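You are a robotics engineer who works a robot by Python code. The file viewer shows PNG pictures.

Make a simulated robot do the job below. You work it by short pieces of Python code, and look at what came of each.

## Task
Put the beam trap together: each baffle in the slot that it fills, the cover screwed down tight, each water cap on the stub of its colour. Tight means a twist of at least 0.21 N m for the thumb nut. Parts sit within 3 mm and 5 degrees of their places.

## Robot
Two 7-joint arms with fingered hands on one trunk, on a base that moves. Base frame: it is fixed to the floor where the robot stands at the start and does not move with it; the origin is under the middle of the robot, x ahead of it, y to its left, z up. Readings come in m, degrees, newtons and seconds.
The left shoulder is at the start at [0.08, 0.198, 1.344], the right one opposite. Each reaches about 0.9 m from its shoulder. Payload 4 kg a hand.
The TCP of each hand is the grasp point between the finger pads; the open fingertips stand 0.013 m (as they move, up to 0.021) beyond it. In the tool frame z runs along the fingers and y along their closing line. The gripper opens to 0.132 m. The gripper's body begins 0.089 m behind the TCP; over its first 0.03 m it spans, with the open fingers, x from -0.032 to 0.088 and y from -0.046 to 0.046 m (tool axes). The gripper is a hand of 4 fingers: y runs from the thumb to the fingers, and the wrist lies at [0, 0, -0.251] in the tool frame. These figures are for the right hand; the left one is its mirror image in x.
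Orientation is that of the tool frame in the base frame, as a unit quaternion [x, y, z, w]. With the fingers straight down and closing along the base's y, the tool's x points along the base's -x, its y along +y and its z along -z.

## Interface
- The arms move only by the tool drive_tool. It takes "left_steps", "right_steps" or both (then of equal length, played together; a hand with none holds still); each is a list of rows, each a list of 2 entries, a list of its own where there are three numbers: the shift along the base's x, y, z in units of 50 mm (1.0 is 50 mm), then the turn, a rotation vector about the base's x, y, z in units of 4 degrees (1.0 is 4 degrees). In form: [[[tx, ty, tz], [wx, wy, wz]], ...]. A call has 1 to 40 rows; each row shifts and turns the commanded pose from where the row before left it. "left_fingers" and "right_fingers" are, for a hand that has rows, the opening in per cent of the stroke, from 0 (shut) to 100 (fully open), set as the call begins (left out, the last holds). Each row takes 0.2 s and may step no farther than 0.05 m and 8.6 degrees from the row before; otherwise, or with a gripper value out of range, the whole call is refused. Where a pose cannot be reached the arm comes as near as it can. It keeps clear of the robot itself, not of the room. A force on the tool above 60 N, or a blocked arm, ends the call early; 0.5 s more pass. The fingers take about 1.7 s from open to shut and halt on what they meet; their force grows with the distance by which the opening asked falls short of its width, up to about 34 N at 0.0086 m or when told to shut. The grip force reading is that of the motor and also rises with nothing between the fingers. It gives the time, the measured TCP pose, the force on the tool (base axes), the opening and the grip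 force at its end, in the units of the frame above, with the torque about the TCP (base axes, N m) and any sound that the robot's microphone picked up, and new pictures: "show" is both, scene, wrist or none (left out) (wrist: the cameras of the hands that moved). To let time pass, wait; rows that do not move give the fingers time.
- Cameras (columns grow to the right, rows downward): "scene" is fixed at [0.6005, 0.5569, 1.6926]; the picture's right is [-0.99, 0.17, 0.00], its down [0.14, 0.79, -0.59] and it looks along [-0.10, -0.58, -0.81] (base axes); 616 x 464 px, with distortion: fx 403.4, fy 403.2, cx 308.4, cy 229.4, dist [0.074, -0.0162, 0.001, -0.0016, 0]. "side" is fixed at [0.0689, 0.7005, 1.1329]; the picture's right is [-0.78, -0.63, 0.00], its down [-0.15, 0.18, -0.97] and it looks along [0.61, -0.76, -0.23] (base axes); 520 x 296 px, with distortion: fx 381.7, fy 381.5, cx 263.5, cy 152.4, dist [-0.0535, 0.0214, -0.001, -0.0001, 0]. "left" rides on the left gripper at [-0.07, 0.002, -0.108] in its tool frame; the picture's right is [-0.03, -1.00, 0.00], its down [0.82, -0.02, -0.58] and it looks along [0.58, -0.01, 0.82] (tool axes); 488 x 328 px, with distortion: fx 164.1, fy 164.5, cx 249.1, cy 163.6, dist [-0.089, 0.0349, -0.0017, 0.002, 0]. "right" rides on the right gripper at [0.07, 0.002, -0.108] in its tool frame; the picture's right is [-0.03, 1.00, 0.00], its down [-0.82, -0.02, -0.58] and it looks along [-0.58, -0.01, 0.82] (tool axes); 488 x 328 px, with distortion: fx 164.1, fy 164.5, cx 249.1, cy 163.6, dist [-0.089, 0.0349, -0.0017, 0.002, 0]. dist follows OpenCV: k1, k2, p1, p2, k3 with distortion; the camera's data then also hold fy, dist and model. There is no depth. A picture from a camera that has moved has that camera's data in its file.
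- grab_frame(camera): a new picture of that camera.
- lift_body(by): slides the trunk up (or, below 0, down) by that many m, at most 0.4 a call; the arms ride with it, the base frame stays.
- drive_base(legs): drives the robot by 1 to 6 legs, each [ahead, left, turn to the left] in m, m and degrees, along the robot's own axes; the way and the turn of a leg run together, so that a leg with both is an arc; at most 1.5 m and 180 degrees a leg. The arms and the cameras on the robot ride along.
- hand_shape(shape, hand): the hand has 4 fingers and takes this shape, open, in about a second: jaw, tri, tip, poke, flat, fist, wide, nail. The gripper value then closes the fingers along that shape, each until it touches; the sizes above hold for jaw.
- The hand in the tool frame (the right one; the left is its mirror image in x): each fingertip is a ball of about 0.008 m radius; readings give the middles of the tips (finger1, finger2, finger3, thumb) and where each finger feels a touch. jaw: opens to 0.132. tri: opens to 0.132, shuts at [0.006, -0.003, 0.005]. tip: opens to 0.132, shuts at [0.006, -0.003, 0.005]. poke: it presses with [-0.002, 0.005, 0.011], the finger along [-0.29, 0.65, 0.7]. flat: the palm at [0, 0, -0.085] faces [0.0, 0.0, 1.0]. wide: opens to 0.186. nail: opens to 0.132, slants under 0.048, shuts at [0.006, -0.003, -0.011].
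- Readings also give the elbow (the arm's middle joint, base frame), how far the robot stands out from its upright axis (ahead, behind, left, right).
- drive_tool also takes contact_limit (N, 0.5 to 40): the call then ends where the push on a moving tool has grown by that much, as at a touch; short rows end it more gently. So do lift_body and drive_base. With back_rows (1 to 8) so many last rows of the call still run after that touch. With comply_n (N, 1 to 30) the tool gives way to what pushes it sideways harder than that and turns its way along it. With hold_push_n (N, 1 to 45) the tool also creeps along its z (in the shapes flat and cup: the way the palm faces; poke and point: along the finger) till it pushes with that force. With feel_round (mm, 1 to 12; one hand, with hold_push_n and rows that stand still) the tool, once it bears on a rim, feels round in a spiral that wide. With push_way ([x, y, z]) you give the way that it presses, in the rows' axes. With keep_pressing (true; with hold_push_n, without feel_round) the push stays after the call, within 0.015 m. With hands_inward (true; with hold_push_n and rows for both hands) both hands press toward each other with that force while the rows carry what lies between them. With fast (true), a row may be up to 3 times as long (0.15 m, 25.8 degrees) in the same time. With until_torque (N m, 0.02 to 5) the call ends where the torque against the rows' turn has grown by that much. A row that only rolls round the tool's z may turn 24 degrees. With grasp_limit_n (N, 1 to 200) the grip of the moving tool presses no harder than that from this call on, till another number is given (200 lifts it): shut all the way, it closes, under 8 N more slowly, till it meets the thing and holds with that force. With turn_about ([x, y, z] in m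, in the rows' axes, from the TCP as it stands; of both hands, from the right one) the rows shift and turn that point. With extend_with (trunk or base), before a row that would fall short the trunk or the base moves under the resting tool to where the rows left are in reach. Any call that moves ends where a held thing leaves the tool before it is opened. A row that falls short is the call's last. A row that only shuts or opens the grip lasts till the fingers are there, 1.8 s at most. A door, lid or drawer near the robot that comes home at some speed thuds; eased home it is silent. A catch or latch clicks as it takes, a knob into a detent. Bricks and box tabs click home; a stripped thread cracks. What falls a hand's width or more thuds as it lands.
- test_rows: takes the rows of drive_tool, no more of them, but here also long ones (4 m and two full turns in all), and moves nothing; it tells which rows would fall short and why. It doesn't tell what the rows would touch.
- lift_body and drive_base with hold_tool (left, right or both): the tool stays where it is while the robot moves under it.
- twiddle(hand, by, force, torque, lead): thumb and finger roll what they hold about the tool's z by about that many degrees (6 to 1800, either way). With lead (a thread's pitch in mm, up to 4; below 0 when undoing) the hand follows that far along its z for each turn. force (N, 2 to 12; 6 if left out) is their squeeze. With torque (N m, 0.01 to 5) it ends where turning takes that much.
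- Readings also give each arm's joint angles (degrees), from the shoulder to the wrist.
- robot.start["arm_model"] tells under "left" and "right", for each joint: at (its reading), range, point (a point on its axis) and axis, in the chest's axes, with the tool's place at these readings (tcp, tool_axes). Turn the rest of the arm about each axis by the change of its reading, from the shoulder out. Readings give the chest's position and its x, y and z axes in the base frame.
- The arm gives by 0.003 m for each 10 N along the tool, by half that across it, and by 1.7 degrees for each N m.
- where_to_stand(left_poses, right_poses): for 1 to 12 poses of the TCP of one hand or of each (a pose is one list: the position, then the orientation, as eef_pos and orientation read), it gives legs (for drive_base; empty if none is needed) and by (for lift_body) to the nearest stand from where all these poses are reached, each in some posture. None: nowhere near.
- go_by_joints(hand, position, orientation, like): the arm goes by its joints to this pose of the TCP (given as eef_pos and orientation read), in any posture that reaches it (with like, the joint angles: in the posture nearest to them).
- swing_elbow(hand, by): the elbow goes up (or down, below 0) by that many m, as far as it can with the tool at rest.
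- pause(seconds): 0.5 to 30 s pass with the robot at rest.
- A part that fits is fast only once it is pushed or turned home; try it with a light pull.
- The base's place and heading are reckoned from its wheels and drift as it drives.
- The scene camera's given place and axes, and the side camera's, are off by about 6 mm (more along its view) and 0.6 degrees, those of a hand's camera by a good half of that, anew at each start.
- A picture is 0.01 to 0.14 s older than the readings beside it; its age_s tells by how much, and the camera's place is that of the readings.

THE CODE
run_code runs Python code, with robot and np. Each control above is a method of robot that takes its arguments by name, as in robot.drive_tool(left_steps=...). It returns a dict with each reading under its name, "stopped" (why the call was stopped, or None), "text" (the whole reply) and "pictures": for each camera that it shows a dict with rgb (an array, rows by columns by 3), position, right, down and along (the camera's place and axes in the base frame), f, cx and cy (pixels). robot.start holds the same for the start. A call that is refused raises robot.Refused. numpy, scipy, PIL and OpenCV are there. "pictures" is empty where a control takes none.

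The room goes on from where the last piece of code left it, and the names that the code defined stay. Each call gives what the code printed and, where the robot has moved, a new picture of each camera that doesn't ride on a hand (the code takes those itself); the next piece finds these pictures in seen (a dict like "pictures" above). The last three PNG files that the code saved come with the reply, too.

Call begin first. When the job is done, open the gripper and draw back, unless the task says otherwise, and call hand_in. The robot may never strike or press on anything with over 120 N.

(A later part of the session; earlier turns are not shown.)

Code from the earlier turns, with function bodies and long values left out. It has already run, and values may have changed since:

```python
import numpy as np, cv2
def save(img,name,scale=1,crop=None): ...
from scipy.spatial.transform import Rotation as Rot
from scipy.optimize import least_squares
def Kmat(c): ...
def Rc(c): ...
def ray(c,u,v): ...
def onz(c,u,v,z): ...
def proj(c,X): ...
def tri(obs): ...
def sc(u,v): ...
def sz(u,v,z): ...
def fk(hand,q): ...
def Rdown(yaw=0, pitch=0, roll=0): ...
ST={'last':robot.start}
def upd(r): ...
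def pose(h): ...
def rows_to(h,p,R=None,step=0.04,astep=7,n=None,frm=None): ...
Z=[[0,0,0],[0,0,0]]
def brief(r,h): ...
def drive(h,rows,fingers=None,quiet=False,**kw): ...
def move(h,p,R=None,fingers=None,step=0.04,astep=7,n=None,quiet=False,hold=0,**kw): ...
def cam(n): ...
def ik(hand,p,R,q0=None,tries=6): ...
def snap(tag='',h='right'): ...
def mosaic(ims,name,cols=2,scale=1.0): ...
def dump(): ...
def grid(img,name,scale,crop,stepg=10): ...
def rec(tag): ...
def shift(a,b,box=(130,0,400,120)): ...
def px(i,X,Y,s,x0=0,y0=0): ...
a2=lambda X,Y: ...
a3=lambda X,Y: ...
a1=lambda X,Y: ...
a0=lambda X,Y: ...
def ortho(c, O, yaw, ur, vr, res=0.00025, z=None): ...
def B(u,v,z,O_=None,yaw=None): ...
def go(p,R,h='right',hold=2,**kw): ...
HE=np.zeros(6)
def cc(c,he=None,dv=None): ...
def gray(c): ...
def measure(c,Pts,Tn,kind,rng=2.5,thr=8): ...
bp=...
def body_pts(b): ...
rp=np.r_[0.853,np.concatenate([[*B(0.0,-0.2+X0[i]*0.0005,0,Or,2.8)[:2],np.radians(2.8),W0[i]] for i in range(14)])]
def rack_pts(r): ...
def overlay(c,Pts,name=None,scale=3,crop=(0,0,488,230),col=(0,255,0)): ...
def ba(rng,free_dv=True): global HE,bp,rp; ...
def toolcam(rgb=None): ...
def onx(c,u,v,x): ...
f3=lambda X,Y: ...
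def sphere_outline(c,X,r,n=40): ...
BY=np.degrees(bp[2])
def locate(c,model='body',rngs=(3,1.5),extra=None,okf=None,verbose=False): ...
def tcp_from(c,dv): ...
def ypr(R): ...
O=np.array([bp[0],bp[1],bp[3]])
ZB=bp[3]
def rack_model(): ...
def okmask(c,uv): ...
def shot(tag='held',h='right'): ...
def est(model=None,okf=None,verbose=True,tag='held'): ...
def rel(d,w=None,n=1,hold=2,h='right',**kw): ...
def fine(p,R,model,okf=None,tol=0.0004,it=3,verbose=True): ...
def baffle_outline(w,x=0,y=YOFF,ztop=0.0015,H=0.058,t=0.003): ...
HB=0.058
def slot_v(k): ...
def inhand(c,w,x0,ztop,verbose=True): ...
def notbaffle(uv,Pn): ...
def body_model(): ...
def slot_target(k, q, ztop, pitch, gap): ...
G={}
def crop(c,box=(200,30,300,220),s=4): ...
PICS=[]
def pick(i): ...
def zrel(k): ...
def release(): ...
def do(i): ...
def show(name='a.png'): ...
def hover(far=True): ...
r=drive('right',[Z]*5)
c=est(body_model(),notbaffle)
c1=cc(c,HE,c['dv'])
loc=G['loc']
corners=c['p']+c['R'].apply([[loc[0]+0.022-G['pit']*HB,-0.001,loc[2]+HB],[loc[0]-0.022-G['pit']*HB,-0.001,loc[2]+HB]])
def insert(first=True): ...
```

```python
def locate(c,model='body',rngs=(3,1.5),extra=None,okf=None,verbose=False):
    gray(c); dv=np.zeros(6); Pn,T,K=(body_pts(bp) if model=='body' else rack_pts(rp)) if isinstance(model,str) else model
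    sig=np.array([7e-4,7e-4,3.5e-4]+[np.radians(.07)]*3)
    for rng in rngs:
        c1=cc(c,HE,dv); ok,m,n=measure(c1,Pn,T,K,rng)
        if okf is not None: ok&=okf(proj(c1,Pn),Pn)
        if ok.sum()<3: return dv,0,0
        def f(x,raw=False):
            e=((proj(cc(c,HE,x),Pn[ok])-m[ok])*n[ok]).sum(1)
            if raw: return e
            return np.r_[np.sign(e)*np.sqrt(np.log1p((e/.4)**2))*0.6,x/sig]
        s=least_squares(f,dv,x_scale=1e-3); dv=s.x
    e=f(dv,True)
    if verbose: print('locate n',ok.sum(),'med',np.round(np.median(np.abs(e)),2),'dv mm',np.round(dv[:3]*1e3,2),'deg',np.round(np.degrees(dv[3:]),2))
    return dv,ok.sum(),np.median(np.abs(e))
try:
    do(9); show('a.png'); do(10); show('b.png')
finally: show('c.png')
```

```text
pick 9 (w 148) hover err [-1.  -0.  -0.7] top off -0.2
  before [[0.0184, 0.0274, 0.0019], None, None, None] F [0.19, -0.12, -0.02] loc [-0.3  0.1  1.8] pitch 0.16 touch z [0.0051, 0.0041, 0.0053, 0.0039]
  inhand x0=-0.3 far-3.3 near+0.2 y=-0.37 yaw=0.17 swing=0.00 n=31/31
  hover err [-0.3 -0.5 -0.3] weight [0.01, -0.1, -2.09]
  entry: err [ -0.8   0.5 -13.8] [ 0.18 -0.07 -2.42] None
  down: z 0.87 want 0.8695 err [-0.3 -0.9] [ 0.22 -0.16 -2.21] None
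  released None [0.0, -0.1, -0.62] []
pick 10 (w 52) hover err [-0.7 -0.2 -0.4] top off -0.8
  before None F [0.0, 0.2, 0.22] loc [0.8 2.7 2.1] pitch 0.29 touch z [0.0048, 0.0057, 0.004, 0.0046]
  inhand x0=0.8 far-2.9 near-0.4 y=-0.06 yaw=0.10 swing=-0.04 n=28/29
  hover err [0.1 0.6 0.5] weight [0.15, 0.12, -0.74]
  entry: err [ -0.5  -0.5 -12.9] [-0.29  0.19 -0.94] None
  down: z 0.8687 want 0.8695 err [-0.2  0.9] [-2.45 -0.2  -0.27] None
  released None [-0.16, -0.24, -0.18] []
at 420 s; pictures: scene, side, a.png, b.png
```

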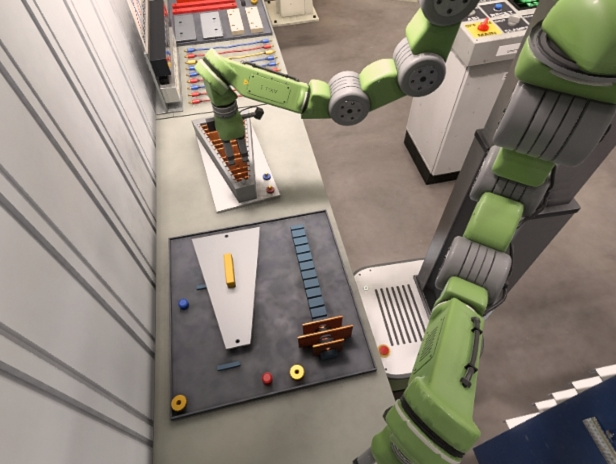

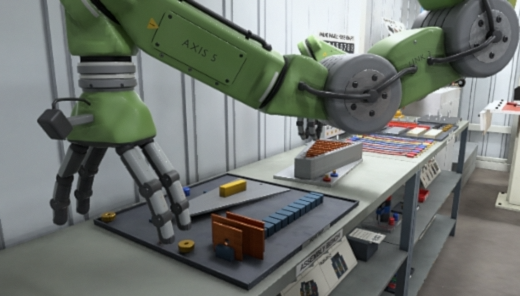

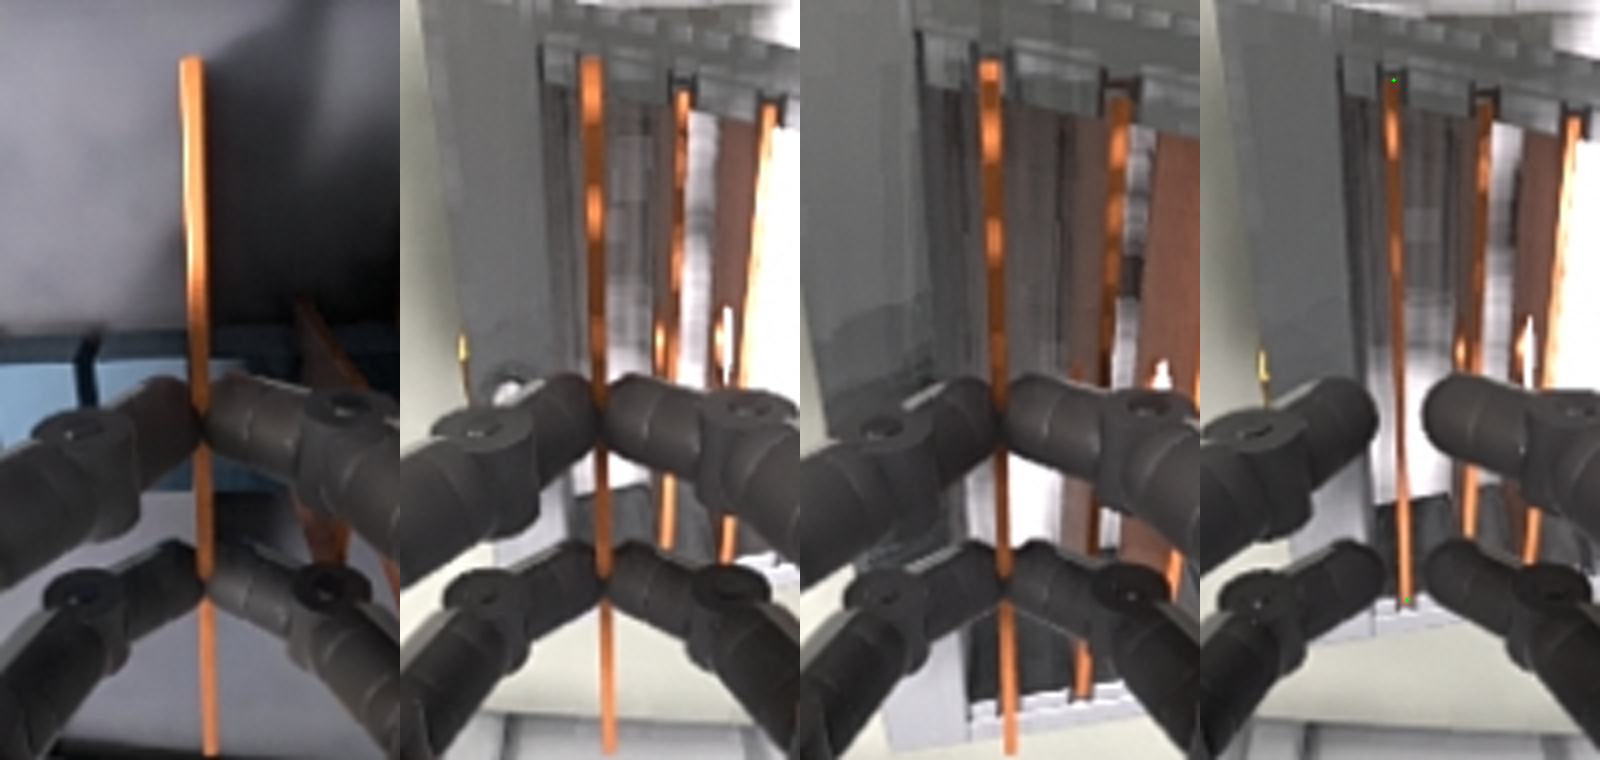

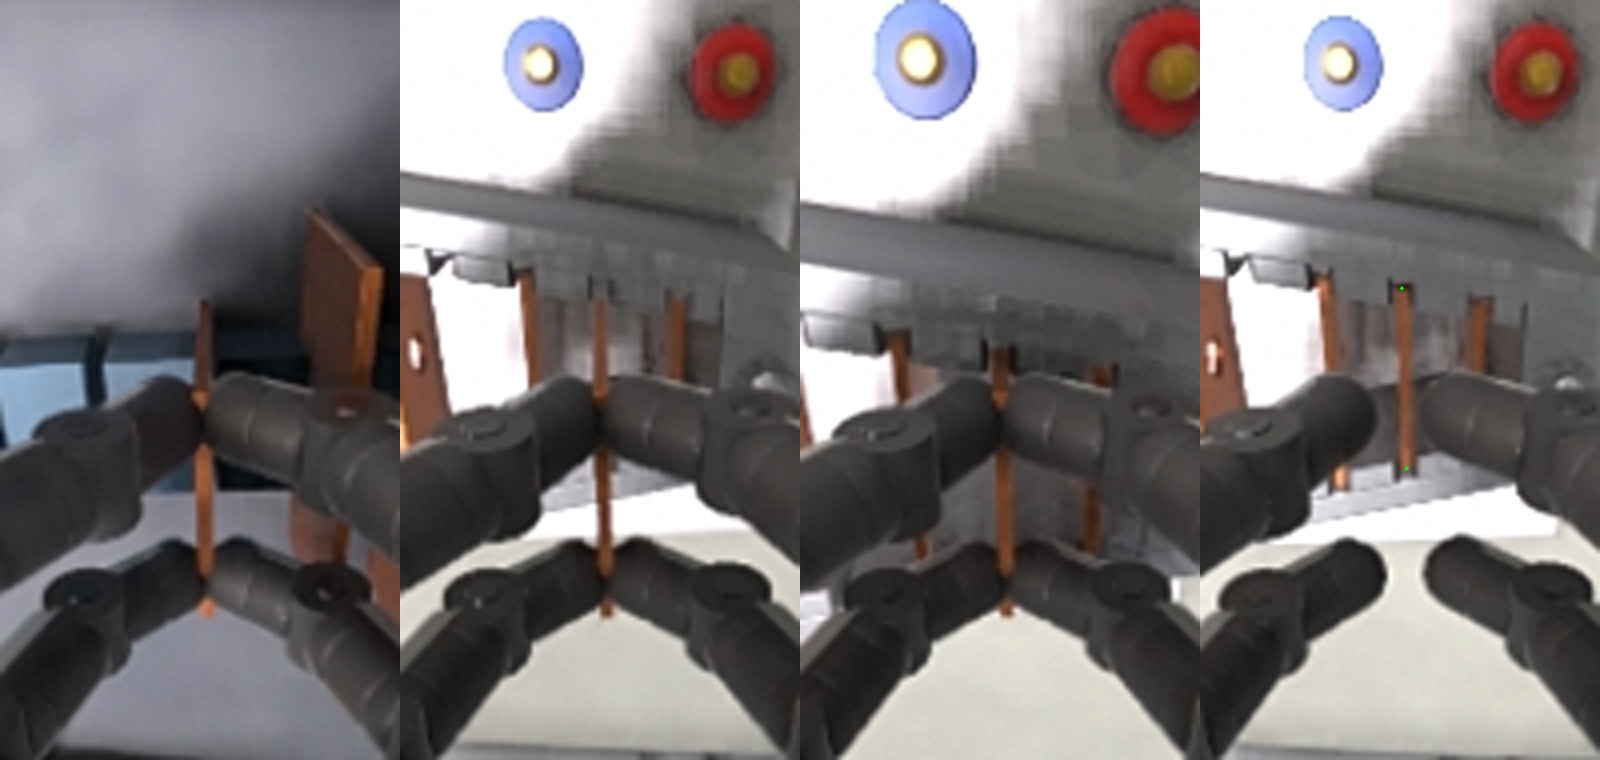

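```python
try:
    do(11); show('a.png'); do(12); show('b.png')
finally: show('c.png')
```

```text
pick 11 (w 92) hover err [-0.8  0.9  0.4] top off -0.6
  before None F [0.21, 0.12, 0.0] loc [-0.4  1.   2.5] pitch -0.12 touch z [0.0054, 0.005, 0.0048, 0.004]
  inhand x0=-0.4 far-1.0 near-0.6 y=-0.33 yaw=0.30 swing=-0.35 n=38/38
  hover err [ 0.  -0.2 -0.1] weight [0.07, -0.28, -1.48]
  entry: err [  0.2  -0.1 -14. ] [ 0.05 -0.21 -1.46] None
  down: z 0.8649 want 0.8637 err [-0.7 -0. ] [ 0.25  0.21 -1.5 ] None
  released None [-0.1, -0.04, -0.32] []
pick 12 (w 124) hover err [-0.1  0.8 -1. ] top off -0.9
  before None F [0.01, 0.06, 0.06] loc [0.2 0.1 1.3] pitch -0.1 touch z [0.0042, 0.0059, 0.0043, 0.0033]
  inhand x0=0.2 far+0.7 near+0.6 y=-0.57 yaw=0.32 swing=0.00 n=28/28
  hover err [0.2 0.3 0.3] weight [0.37, -0.28, -2.38]
  entry: err [  0.6   0.8 -12.4] [ 0.34 -0.4  -1.63] None
  down: z 0.8647 want 0.8637 err [-0.1  0.4] [ 0.25 -0.56 -1.73] None
  released None [0.27, -0.26, -0.79] []
at 477 s; pictures: scene, side, a.png, b.png
```

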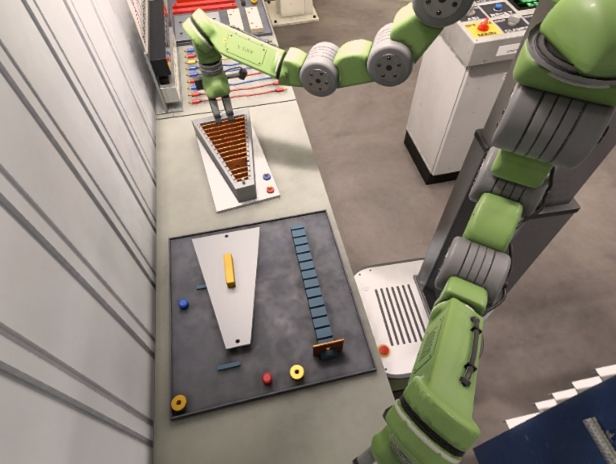

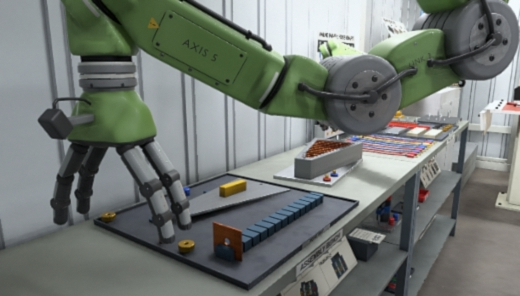

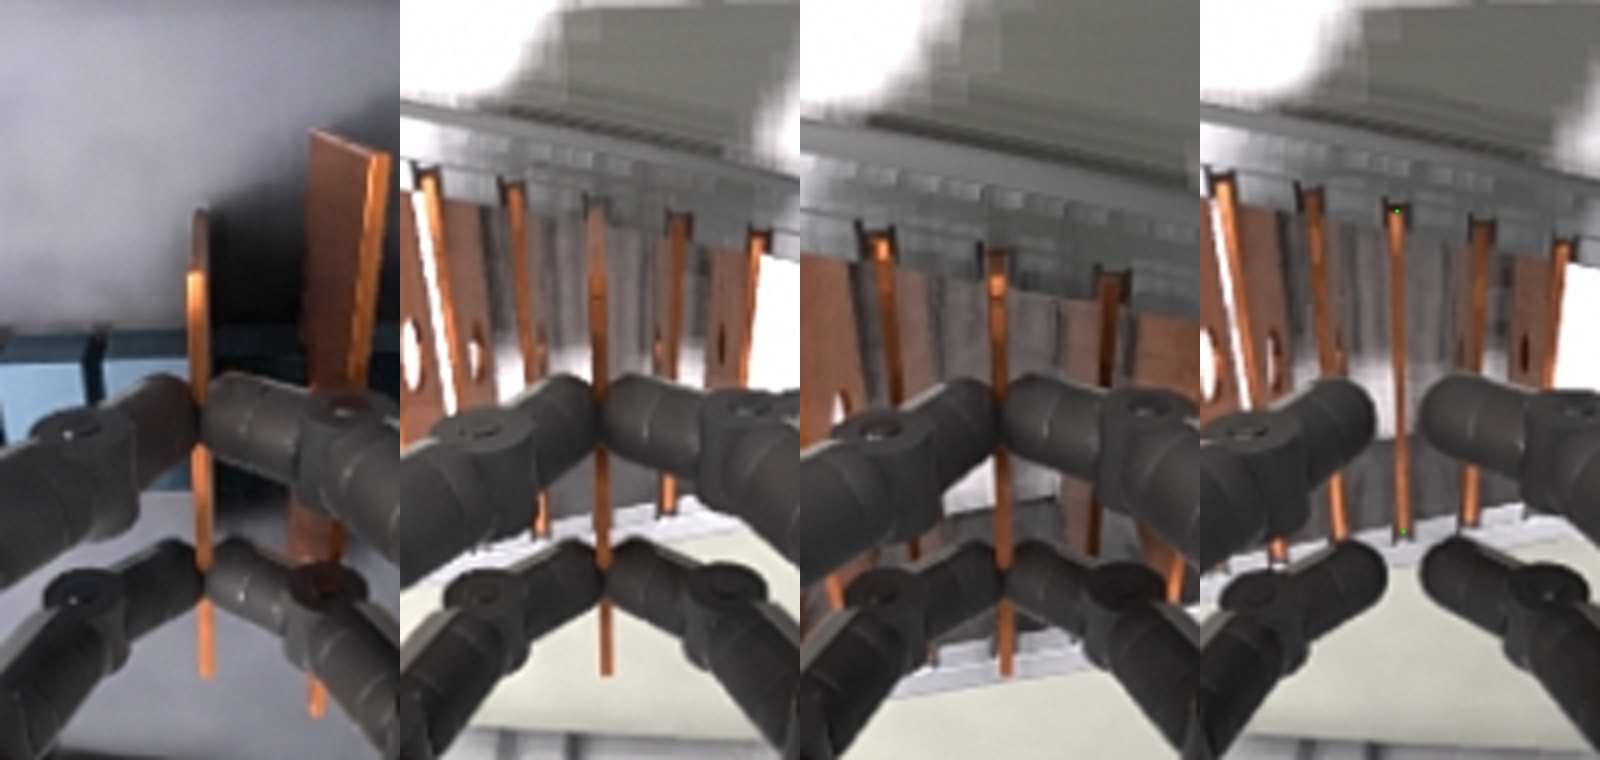

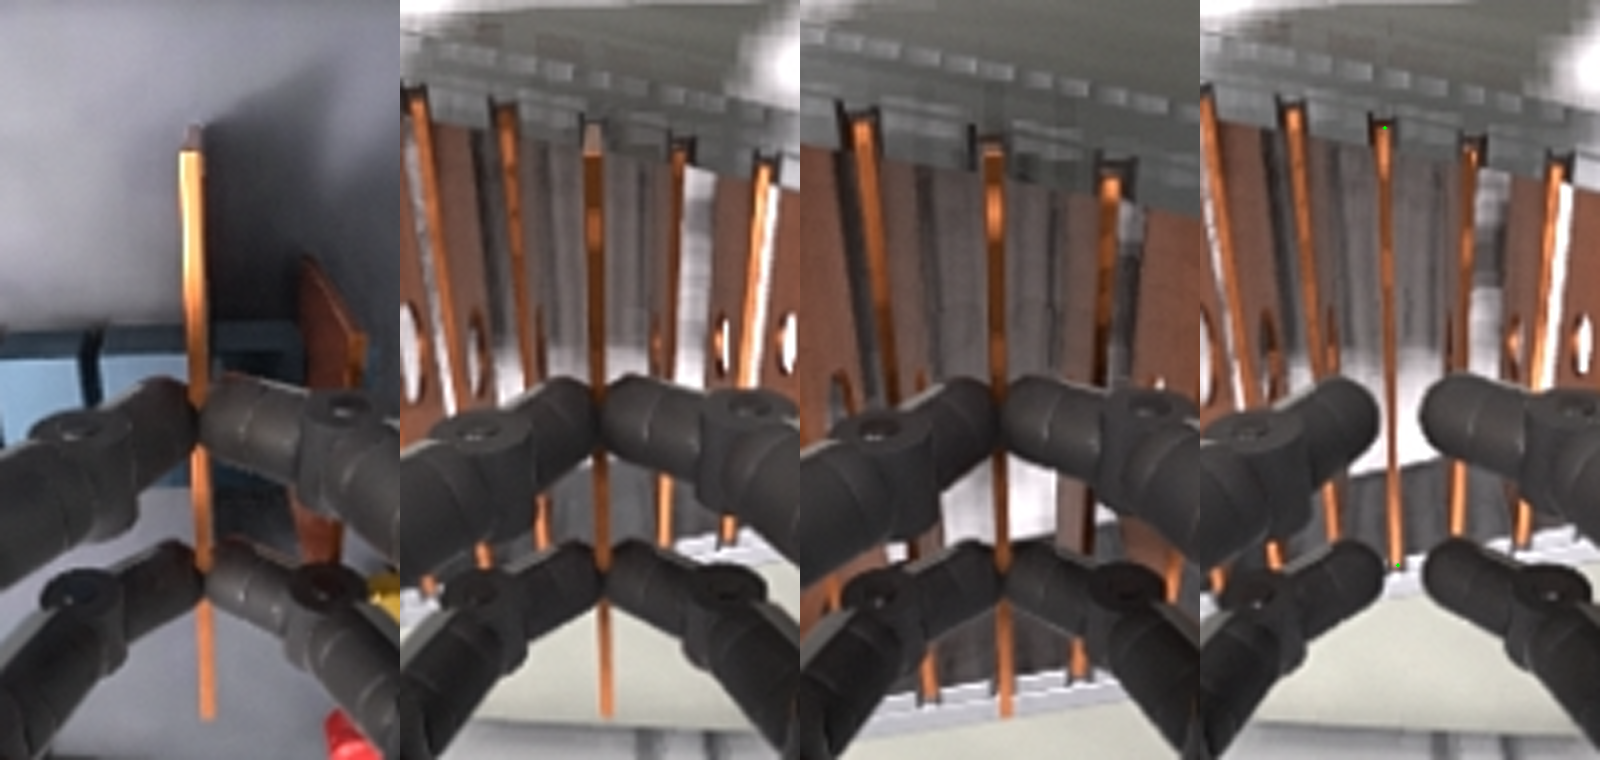

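```python
try:
    do(13)
finally: show('a.png')
go(B(0.0,-0.10,0.93),Rdown(BY),fingers=100,hold=0,quiet=True)
go(B(0.04,-0.16,0.92),Rdown(BY),hold=3,quiet=True); ca=est(body_model(),tag='body')
go(B(-0.07,-0.16,0.90),Rdown(BY),hold=3,quiet=True); cb=est(body_model(),tag='body')
ends=np.array([B(s*(0.022+0.004*k),slot_v(k),0.8513) for k in range(14) for s in(-1,1)])
mosaic([overlay(cc(ca,HE,ca['dv']),ends,None,3.5,(20,0,460,190)),overlay(cc(cb,HE,cb['dv']),ends,None,3.5,(20,60,460,250))],'b.png',1)
```

```text
pick 13 (w 68) hover err [-0.  -1.4  0.4] top off -2.7
  before None F [0.09, 0.17, -0.03] loc [0.4 2.7 2.2] pitch -0.14 touch z [0.0039, 0.0042, 0.0035, 0.0034]
  inhand x0=0.4 far-1.0 near+4.3 y=-0.08 yaw=0.15 swing=0.27 n=32/32
  hover err [-0.7 -0.6 -0.8] weight [0.0, -0.13, -1.1]
  entry: err [  0.3  -0.  -13.4] [ 0.15  0.09 -1.23] None
  down: z 0.867 want 0.8665 err [-0.3 -0.3] [ 0.62  0.18 -1.26] None
  released None [0.21, 0.07, -0.32] []
locate n 53 med 0.26 dv mm [ 0.04 -0.24  0.81] deg [-0.01 -0.01 -0.02]
locate n 15 med 0.28 dv mm [-0.52 -0.02 -0.16] deg [-0.    0.03  0.01]
at 511 s; pictures: scene, side, a.png, b.png
```

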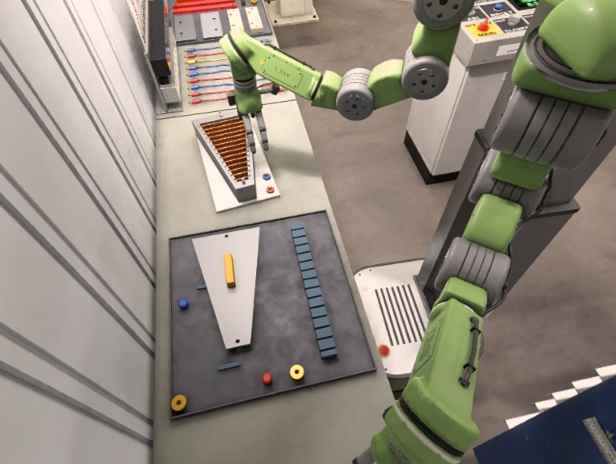

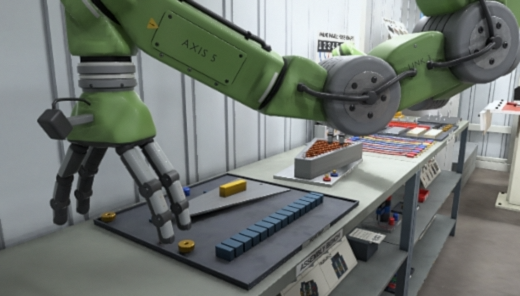

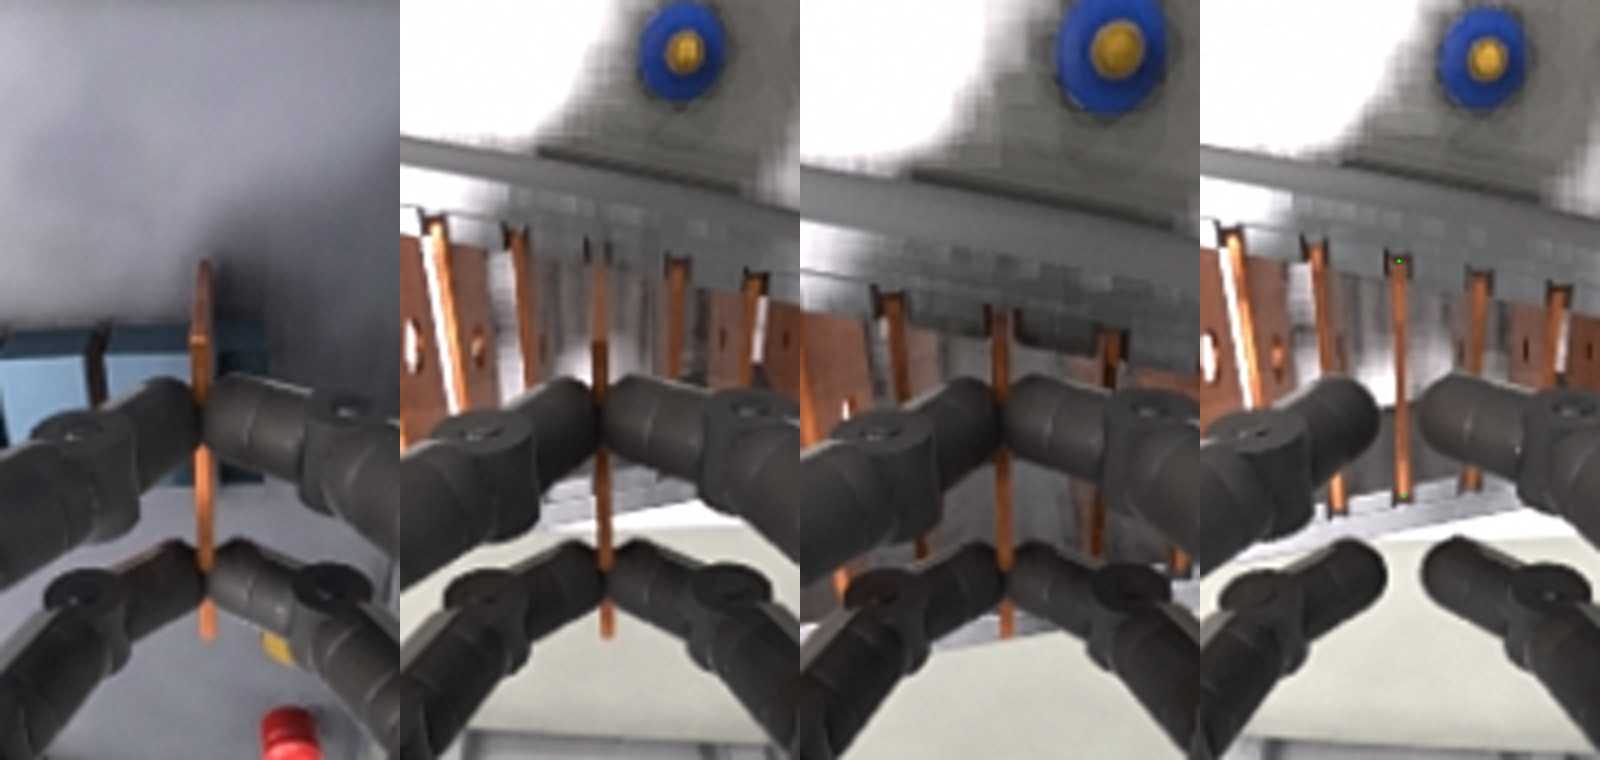

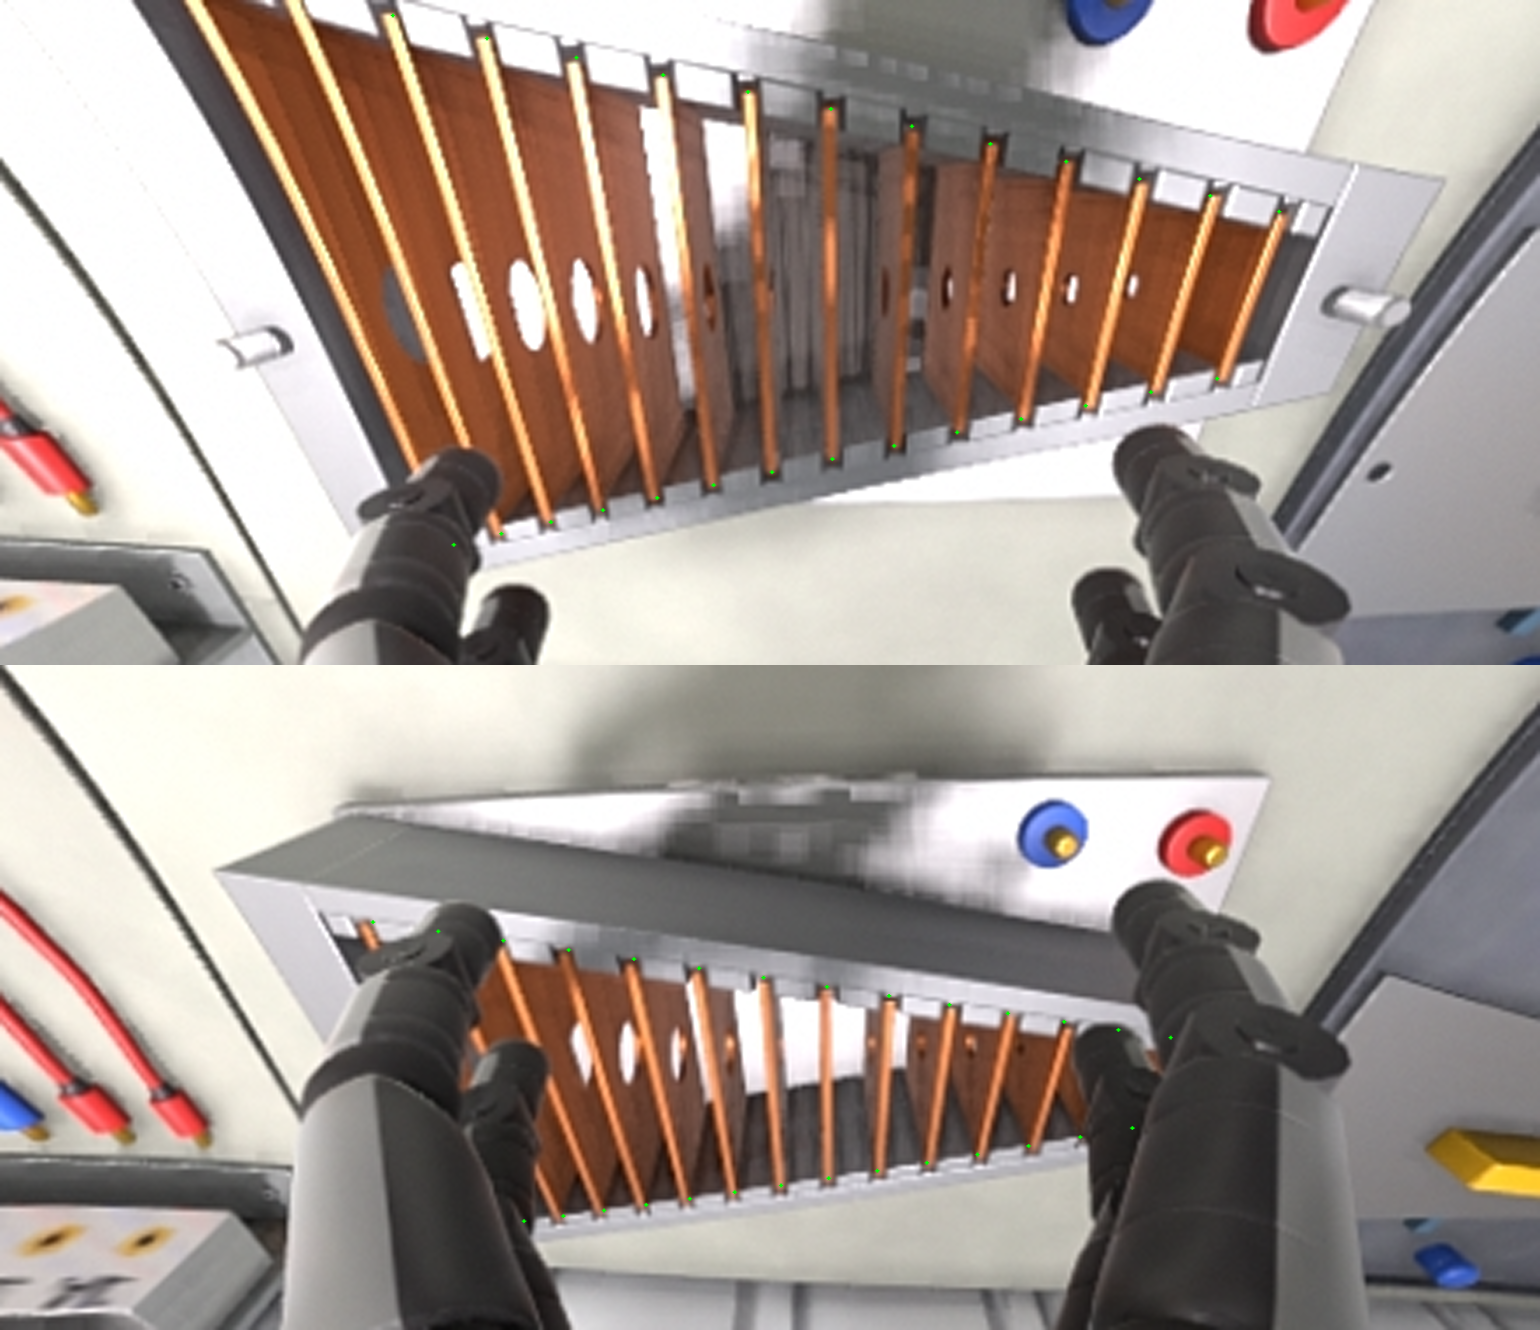

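```python
CV=[]
def view(p,y,lst=CV,tag='body',**kw):
    go(p,Rdown(y),hold=4,quiet=True,**kw); c=shot(tag); lst.append(c); return c
SV=[]
go(B(-0.03,-0.2,0.93),Rdown(BY),hold=0,quiet=True)
view(B(0.06,-0.31,0.905),BY,SV); view(B(0.0,-0.31,0.905),BY,SV); view(B(0.0,-0.27,0.905),BY-60,SV)
view(B(0.06,-0.02,0.905),BY,SV); view(B(0.0,-0.02,0.905),BY,SV); view(B(0.0,0.0,0.905),BY+70,SV)
view([0.76,-0.10,0.88],3); view([0.70,-0.08,0.88],3); view([0.73,-0.02,0.88],3); view([0.70,0.04,0.88],30); view([0.71,0.06,0.88],90); view([0.66,0.14,0.88],40);view([0.58,0.22,0.87],40)
mosaic([v['rgb'][:230] for v in CV],'a.png',2,1.6); mosaic([v['rgb'][:230] for v in SV],'b.png',2,1.6)
```

```text
REFUSED [ 0.7771 -0.5302  0.905 ] right hand would fall short: row 4 (row 4: the arm is stretched; short by 0.009 m and 0.0 degrees; the last pose is in reach with the trunk moved by -0.05 m; with extend_with the robot looks for a place from which the rows are in reach)
right fingertips at the last pose, as now bent (base frame): [[0.747, -0.461, 0.904], [0.783, -0.455, 0.904], [0.808, -0.601, 0.904], [0.772, -0.607, 0.904]]
Traceback (most recent call last):
  File "code41", line 7, in <module>
    view(B(0.06,-0.31,0.905),BY,SV); view(B(0.0,-0.31,0.905),BY,SV); view(B(0.0,-0.27,0.905),BY-60,SV)
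    ~~~~^^^^^^^^^^^^^^^^^^^^^^^^^^^
  File "code41", line 4, in view
    go(p,Rdown(y),hold=4,quiet=True,**kw); c=shot(tag); lst.append(c); return c
    ~~^^^^^^^^^^^^^^^^^^^^^^^^^^^^^^^^^^^
  File "code16", line 9, in go
    if 'fall short' in t['text']: print('REFUSED',p,t['text']); raise RuntimeError('reach')
                                                                ^^^^^^^^^^^^^^^^^^^^^^^^^^^
RuntimeError: reach
at 512 s; pictures: scene, side
```

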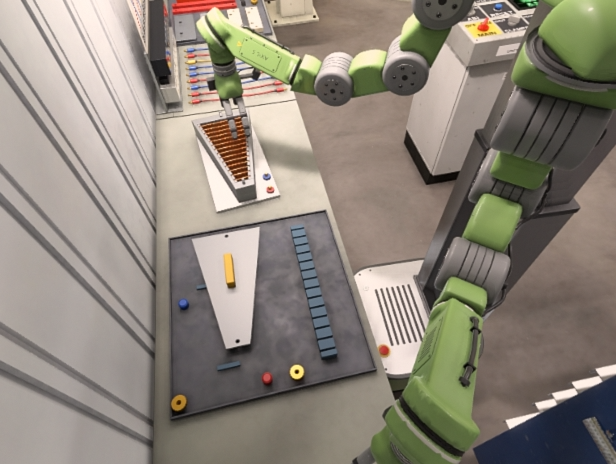

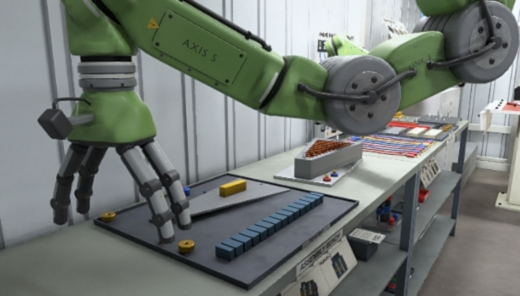

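```python
def view(p,y,lst=CV,tag='body',pitch=0,**kw):
    try: go(p,Rdown(y,pitch),hold=4,quiet=True,**kw)
    except RuntimeError: return None
    c=shot(tag); lst.append(c); return c
view(B(0.035,-0.31,0.905),BY,SV); view(B(-0.01,-0.33,0.905),BY,SV); view(B(0.0,-0.29,0.905),BY-70,SV)
view(B(0.05,-0.02,0.905),BY,SV); view(B(0.0,-0.02,0.905),BY,SV); view(B(0.0,0.02,0.905),BY+70,SV)
view([0.76,-0.10,0.89],3); view([0.70,-0.08,0.88],3); view([0.73,-0.02,0.88],3); view([0.70,0.04,0.88],30); view([0.70,0.06,0.88],90); view([0.65,0.14,0.88],40);view([0.57,0.22,0.88],40)
mosaic([v['rgb'][:230] for v in CV],'a.png',2,1.6); mosaic([v['rgb'][:230] for v in SV],'b.png',2,1.6)
```

```text
at 542 s; pictures: scene, side, a.png, b.png
```

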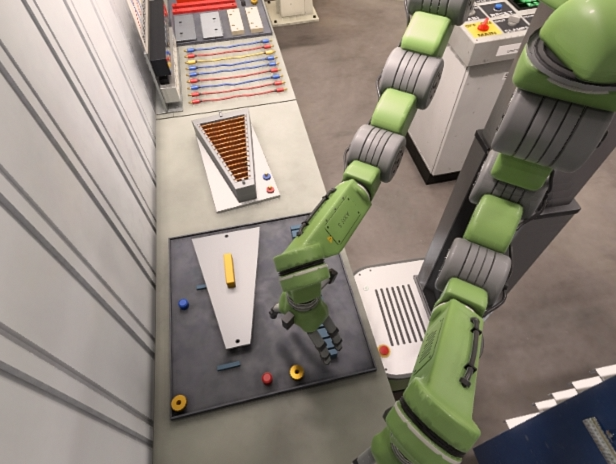

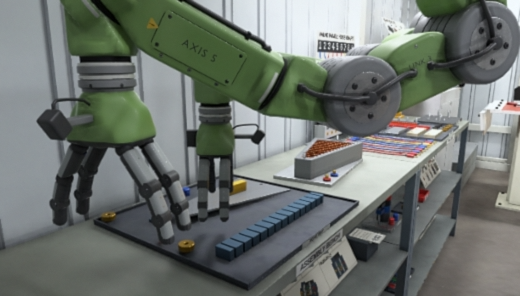

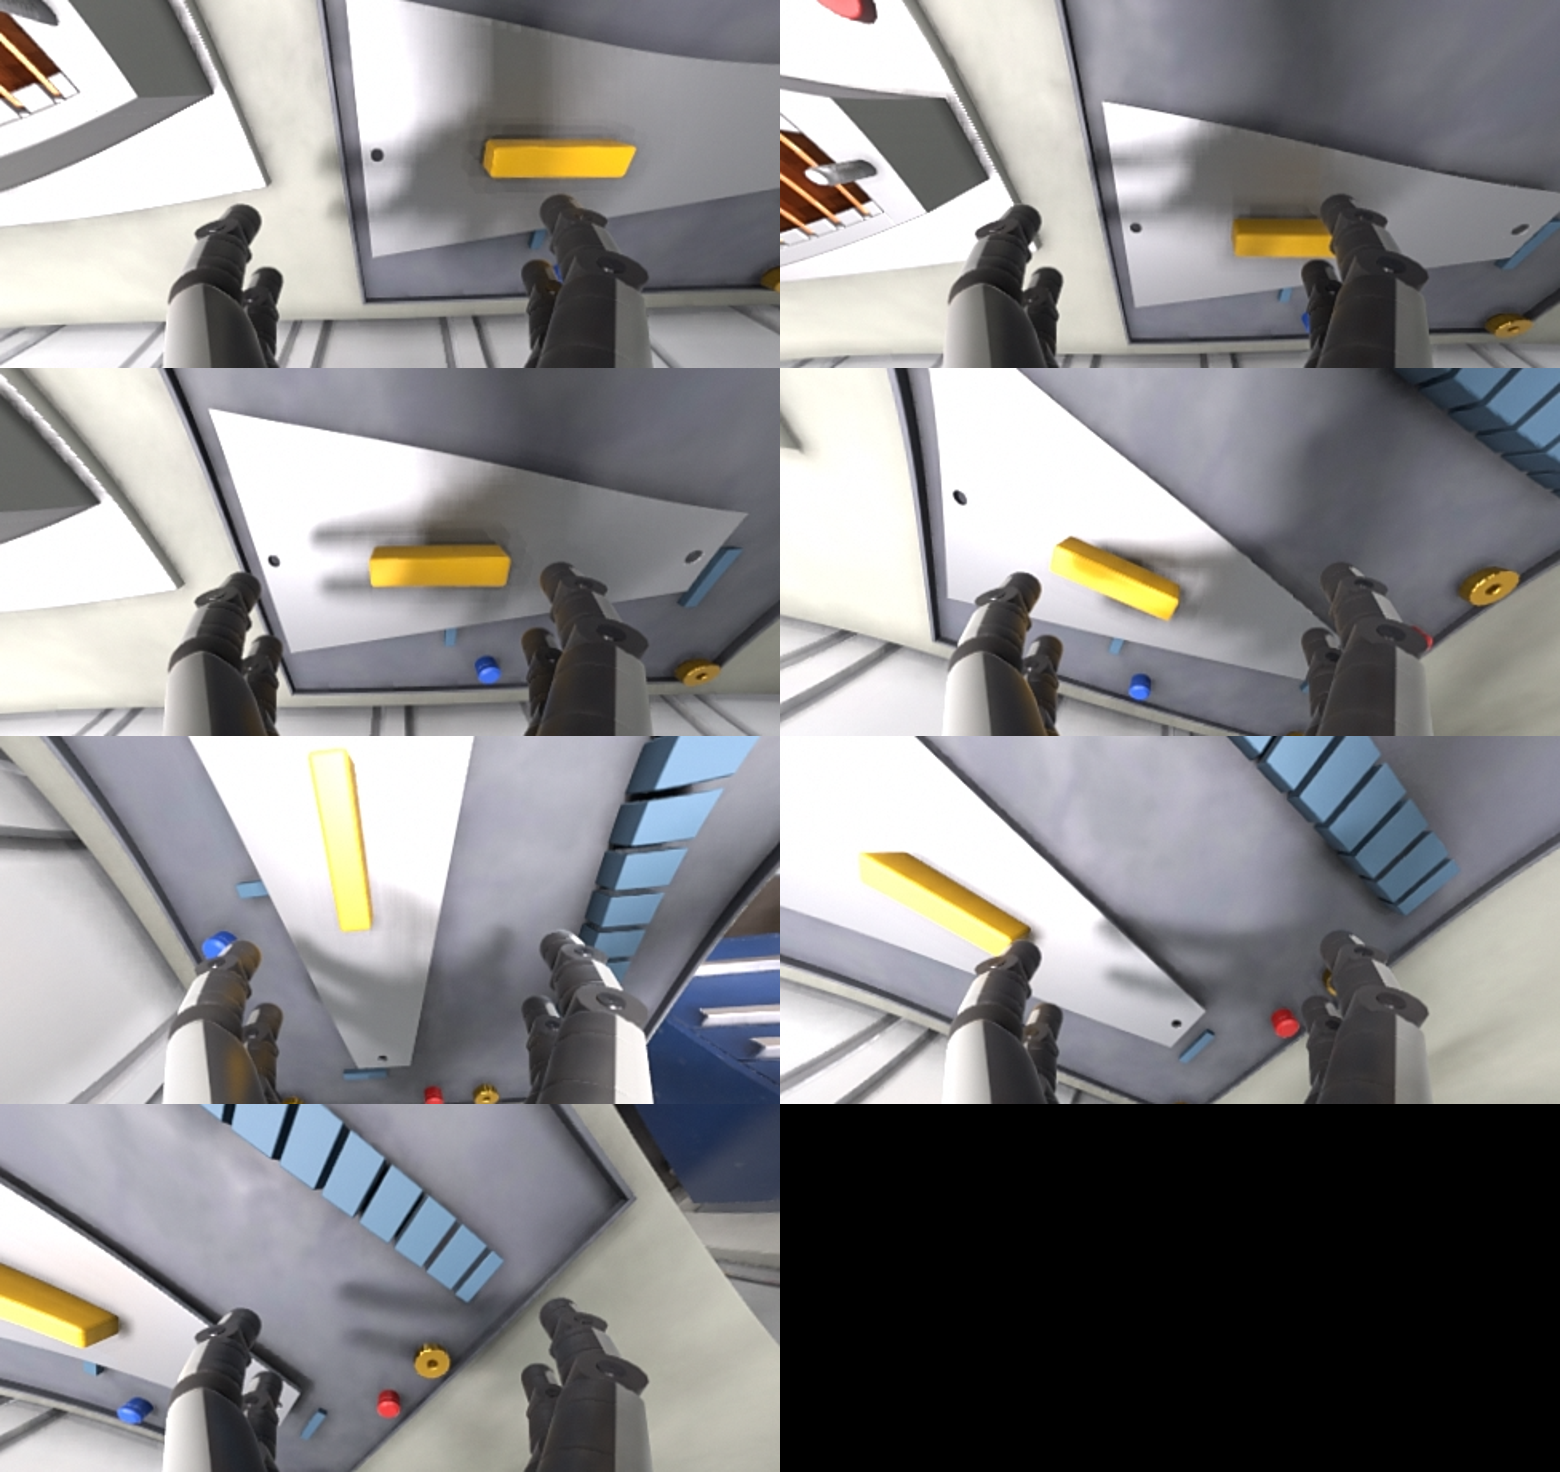

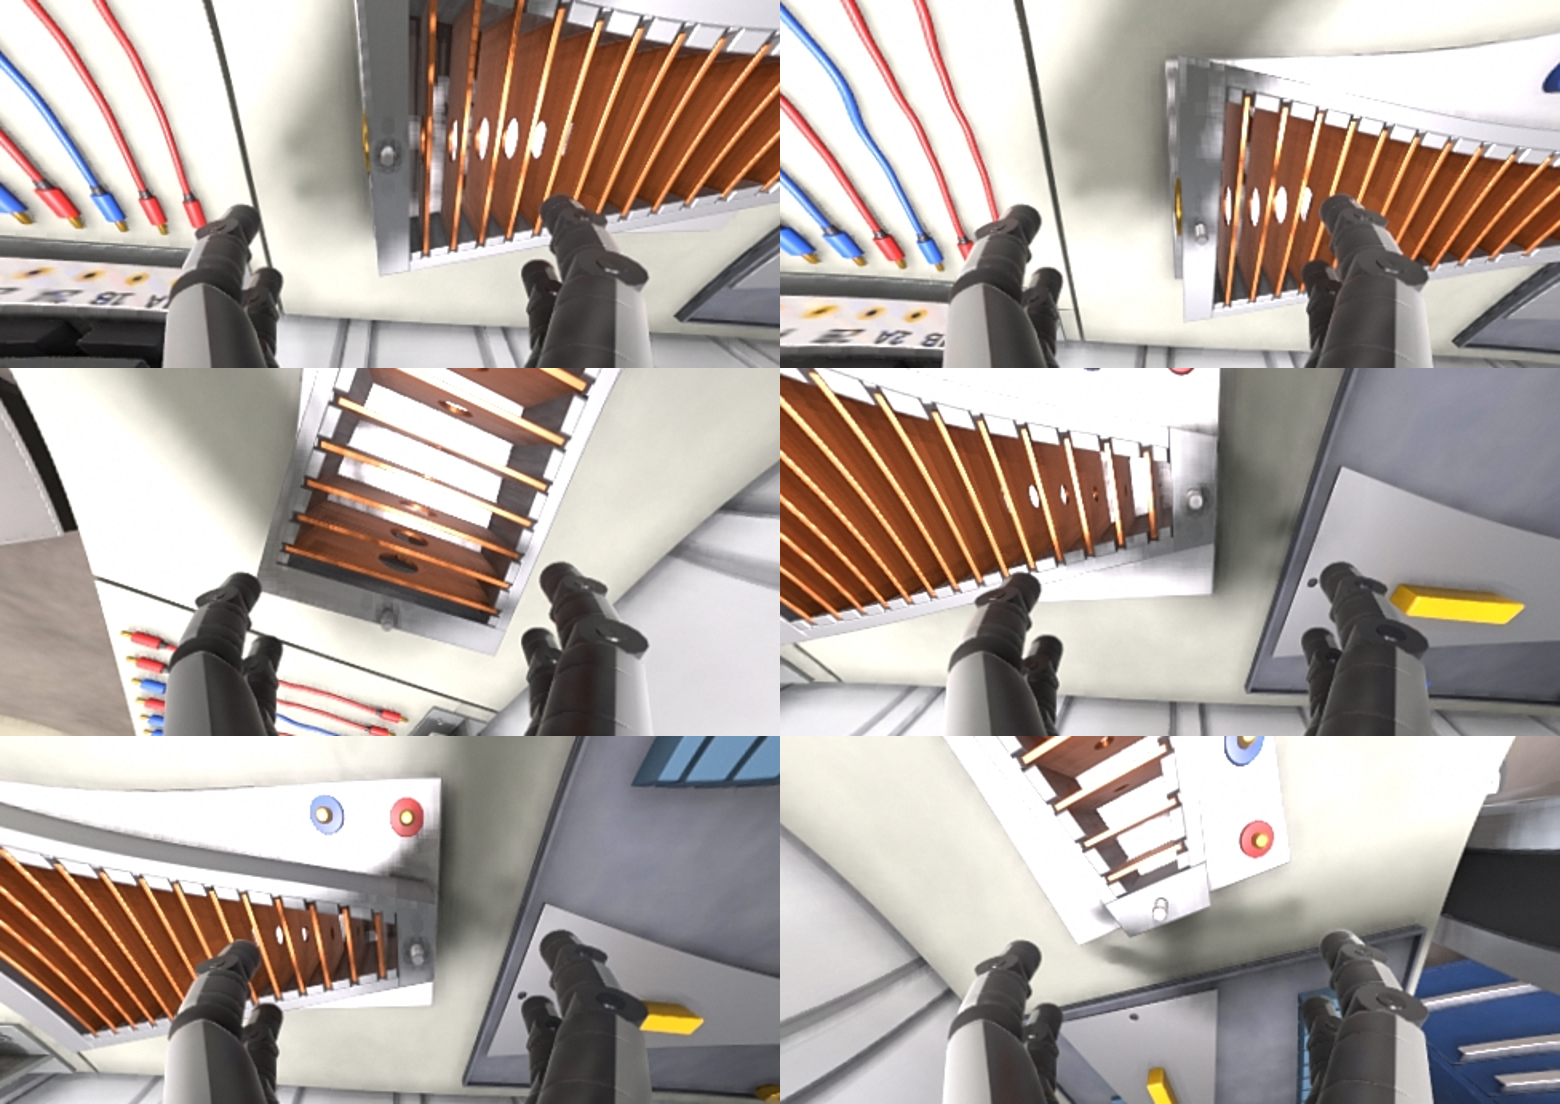

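```python
def q_(i,X,Y,L=CV): return (cc(L[i]),(X+.5)/1.6-.5,(Y+.5)/1.6-.5)
pts=dict(hw=[q_(2,274,193),q_(1,356,228),q_(0,377,155),q_(3,180,129)],hn=[q_(2,694,188),q_(1,740,229),q_(4,383,322),q_(5,396,287)],
 wn=[q_(2,209,40),q_(1,323,101)],wf=[q_(2,292,285),q_(1,356,307),q_(0,373,257)],nn=[q_(2,747,146),q_(4,411,330),q_(5,426,277)],nf=[q_(4,356,331),q_(5,393,311)],
 h_wf=[q_(4,309,16),q_(2,372,219),q_(0,490,178)],h_nf=[q_(4,340,195),q_(2,507,218),q_(0,622,179)],h_wn=[q_(4,347,13),q_(2,370,187),q_(0,492,146)],h_nn=[q_(4,372,193),q_(2,510,187),q_(0,636,146)],
 nut1=[q_(6,432,260),q_(3,712,218),q_(4,486,360)],nut2=[q_(2,703,306),q_(1,732,327)],blue=[q_(2,488,305),q_(3,361,322),q_(6,131,310)],red=[q_(6,389,304),q_(5,507,290),q_(4,434,363)])
T={}
for k,o in pts.items(): T[k],e=tri(o); print(k,T[k],e)
print(np.linalg.norm(T['hw']-T['hn']))
```

```text
hw [ 0.7335 -0.1169  0.7939] [[-0.6, -0.4], [-0.3, -0.0], [0.4, 0.2], [0.5, 0.5]]
hn [0.7183 0.1902 0.8082] [[-0.5, -0.8], [-1.4, -0.1], [0.1, 0.9], [-0.3, 0.5]]
wn [ 0.642  -0.1335  0.7907] [[0.0, -0.3], [-0.1, 0.2]]
wf [ 0.8269 -0.1234  0.7924] [[-0.2, -0.5], [-0.2, 0.0], [0.3, 0.6]]
nn [0.6916 0.2025 0.8082] [[1.1, -1.3], [-0.8, 0.5], [-0.2, -0.5]]
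nf [0.7498 0.2113 0.7998] [[-0.1, 0.2], [-0.0, -0.2]]
h_wf [ 0.7394 -0.0392  0.8231] [[-2.4, 0.0], [-0.7, -1.4], [0.8, -0.2]]
h_nf [0.7357 0.0496 0.8277] [[-0.4, 1.4], [-1.7, -0.5], [0.7, -0.2]]
h_wn [ 0.7208 -0.0403  0.8161] [[-0.4, 0.7], [-0.6, -0.4], [0.2, 0.1]]
h_nn [0.7152 0.0483 0.8266] [[-0.4, 0.2], [-0.3, -0.3], [0.4, -0.2]]
nut1 [0.5973 0.2772 0.7977] [[-0.0, -1.1], [-0.3, 0.6], [-0.1, 0.4]]
nut2 [0.8541 0.3144 0.7916] [[0.1, -0.1], [-0.1, 0.1]]
blue [0.8435 0.0694 0.8004] [[-0.2, -0.2], [0.1, 0.3], [-0.0, -0.1]]
red [0.6617 0.2799 0.7987] [[0.5, -0.9], [-1.2, -0.1], [0.1, 1.0]]
0.3078000505750015
at 542 s; pictures: none, as the robot has not moved
```

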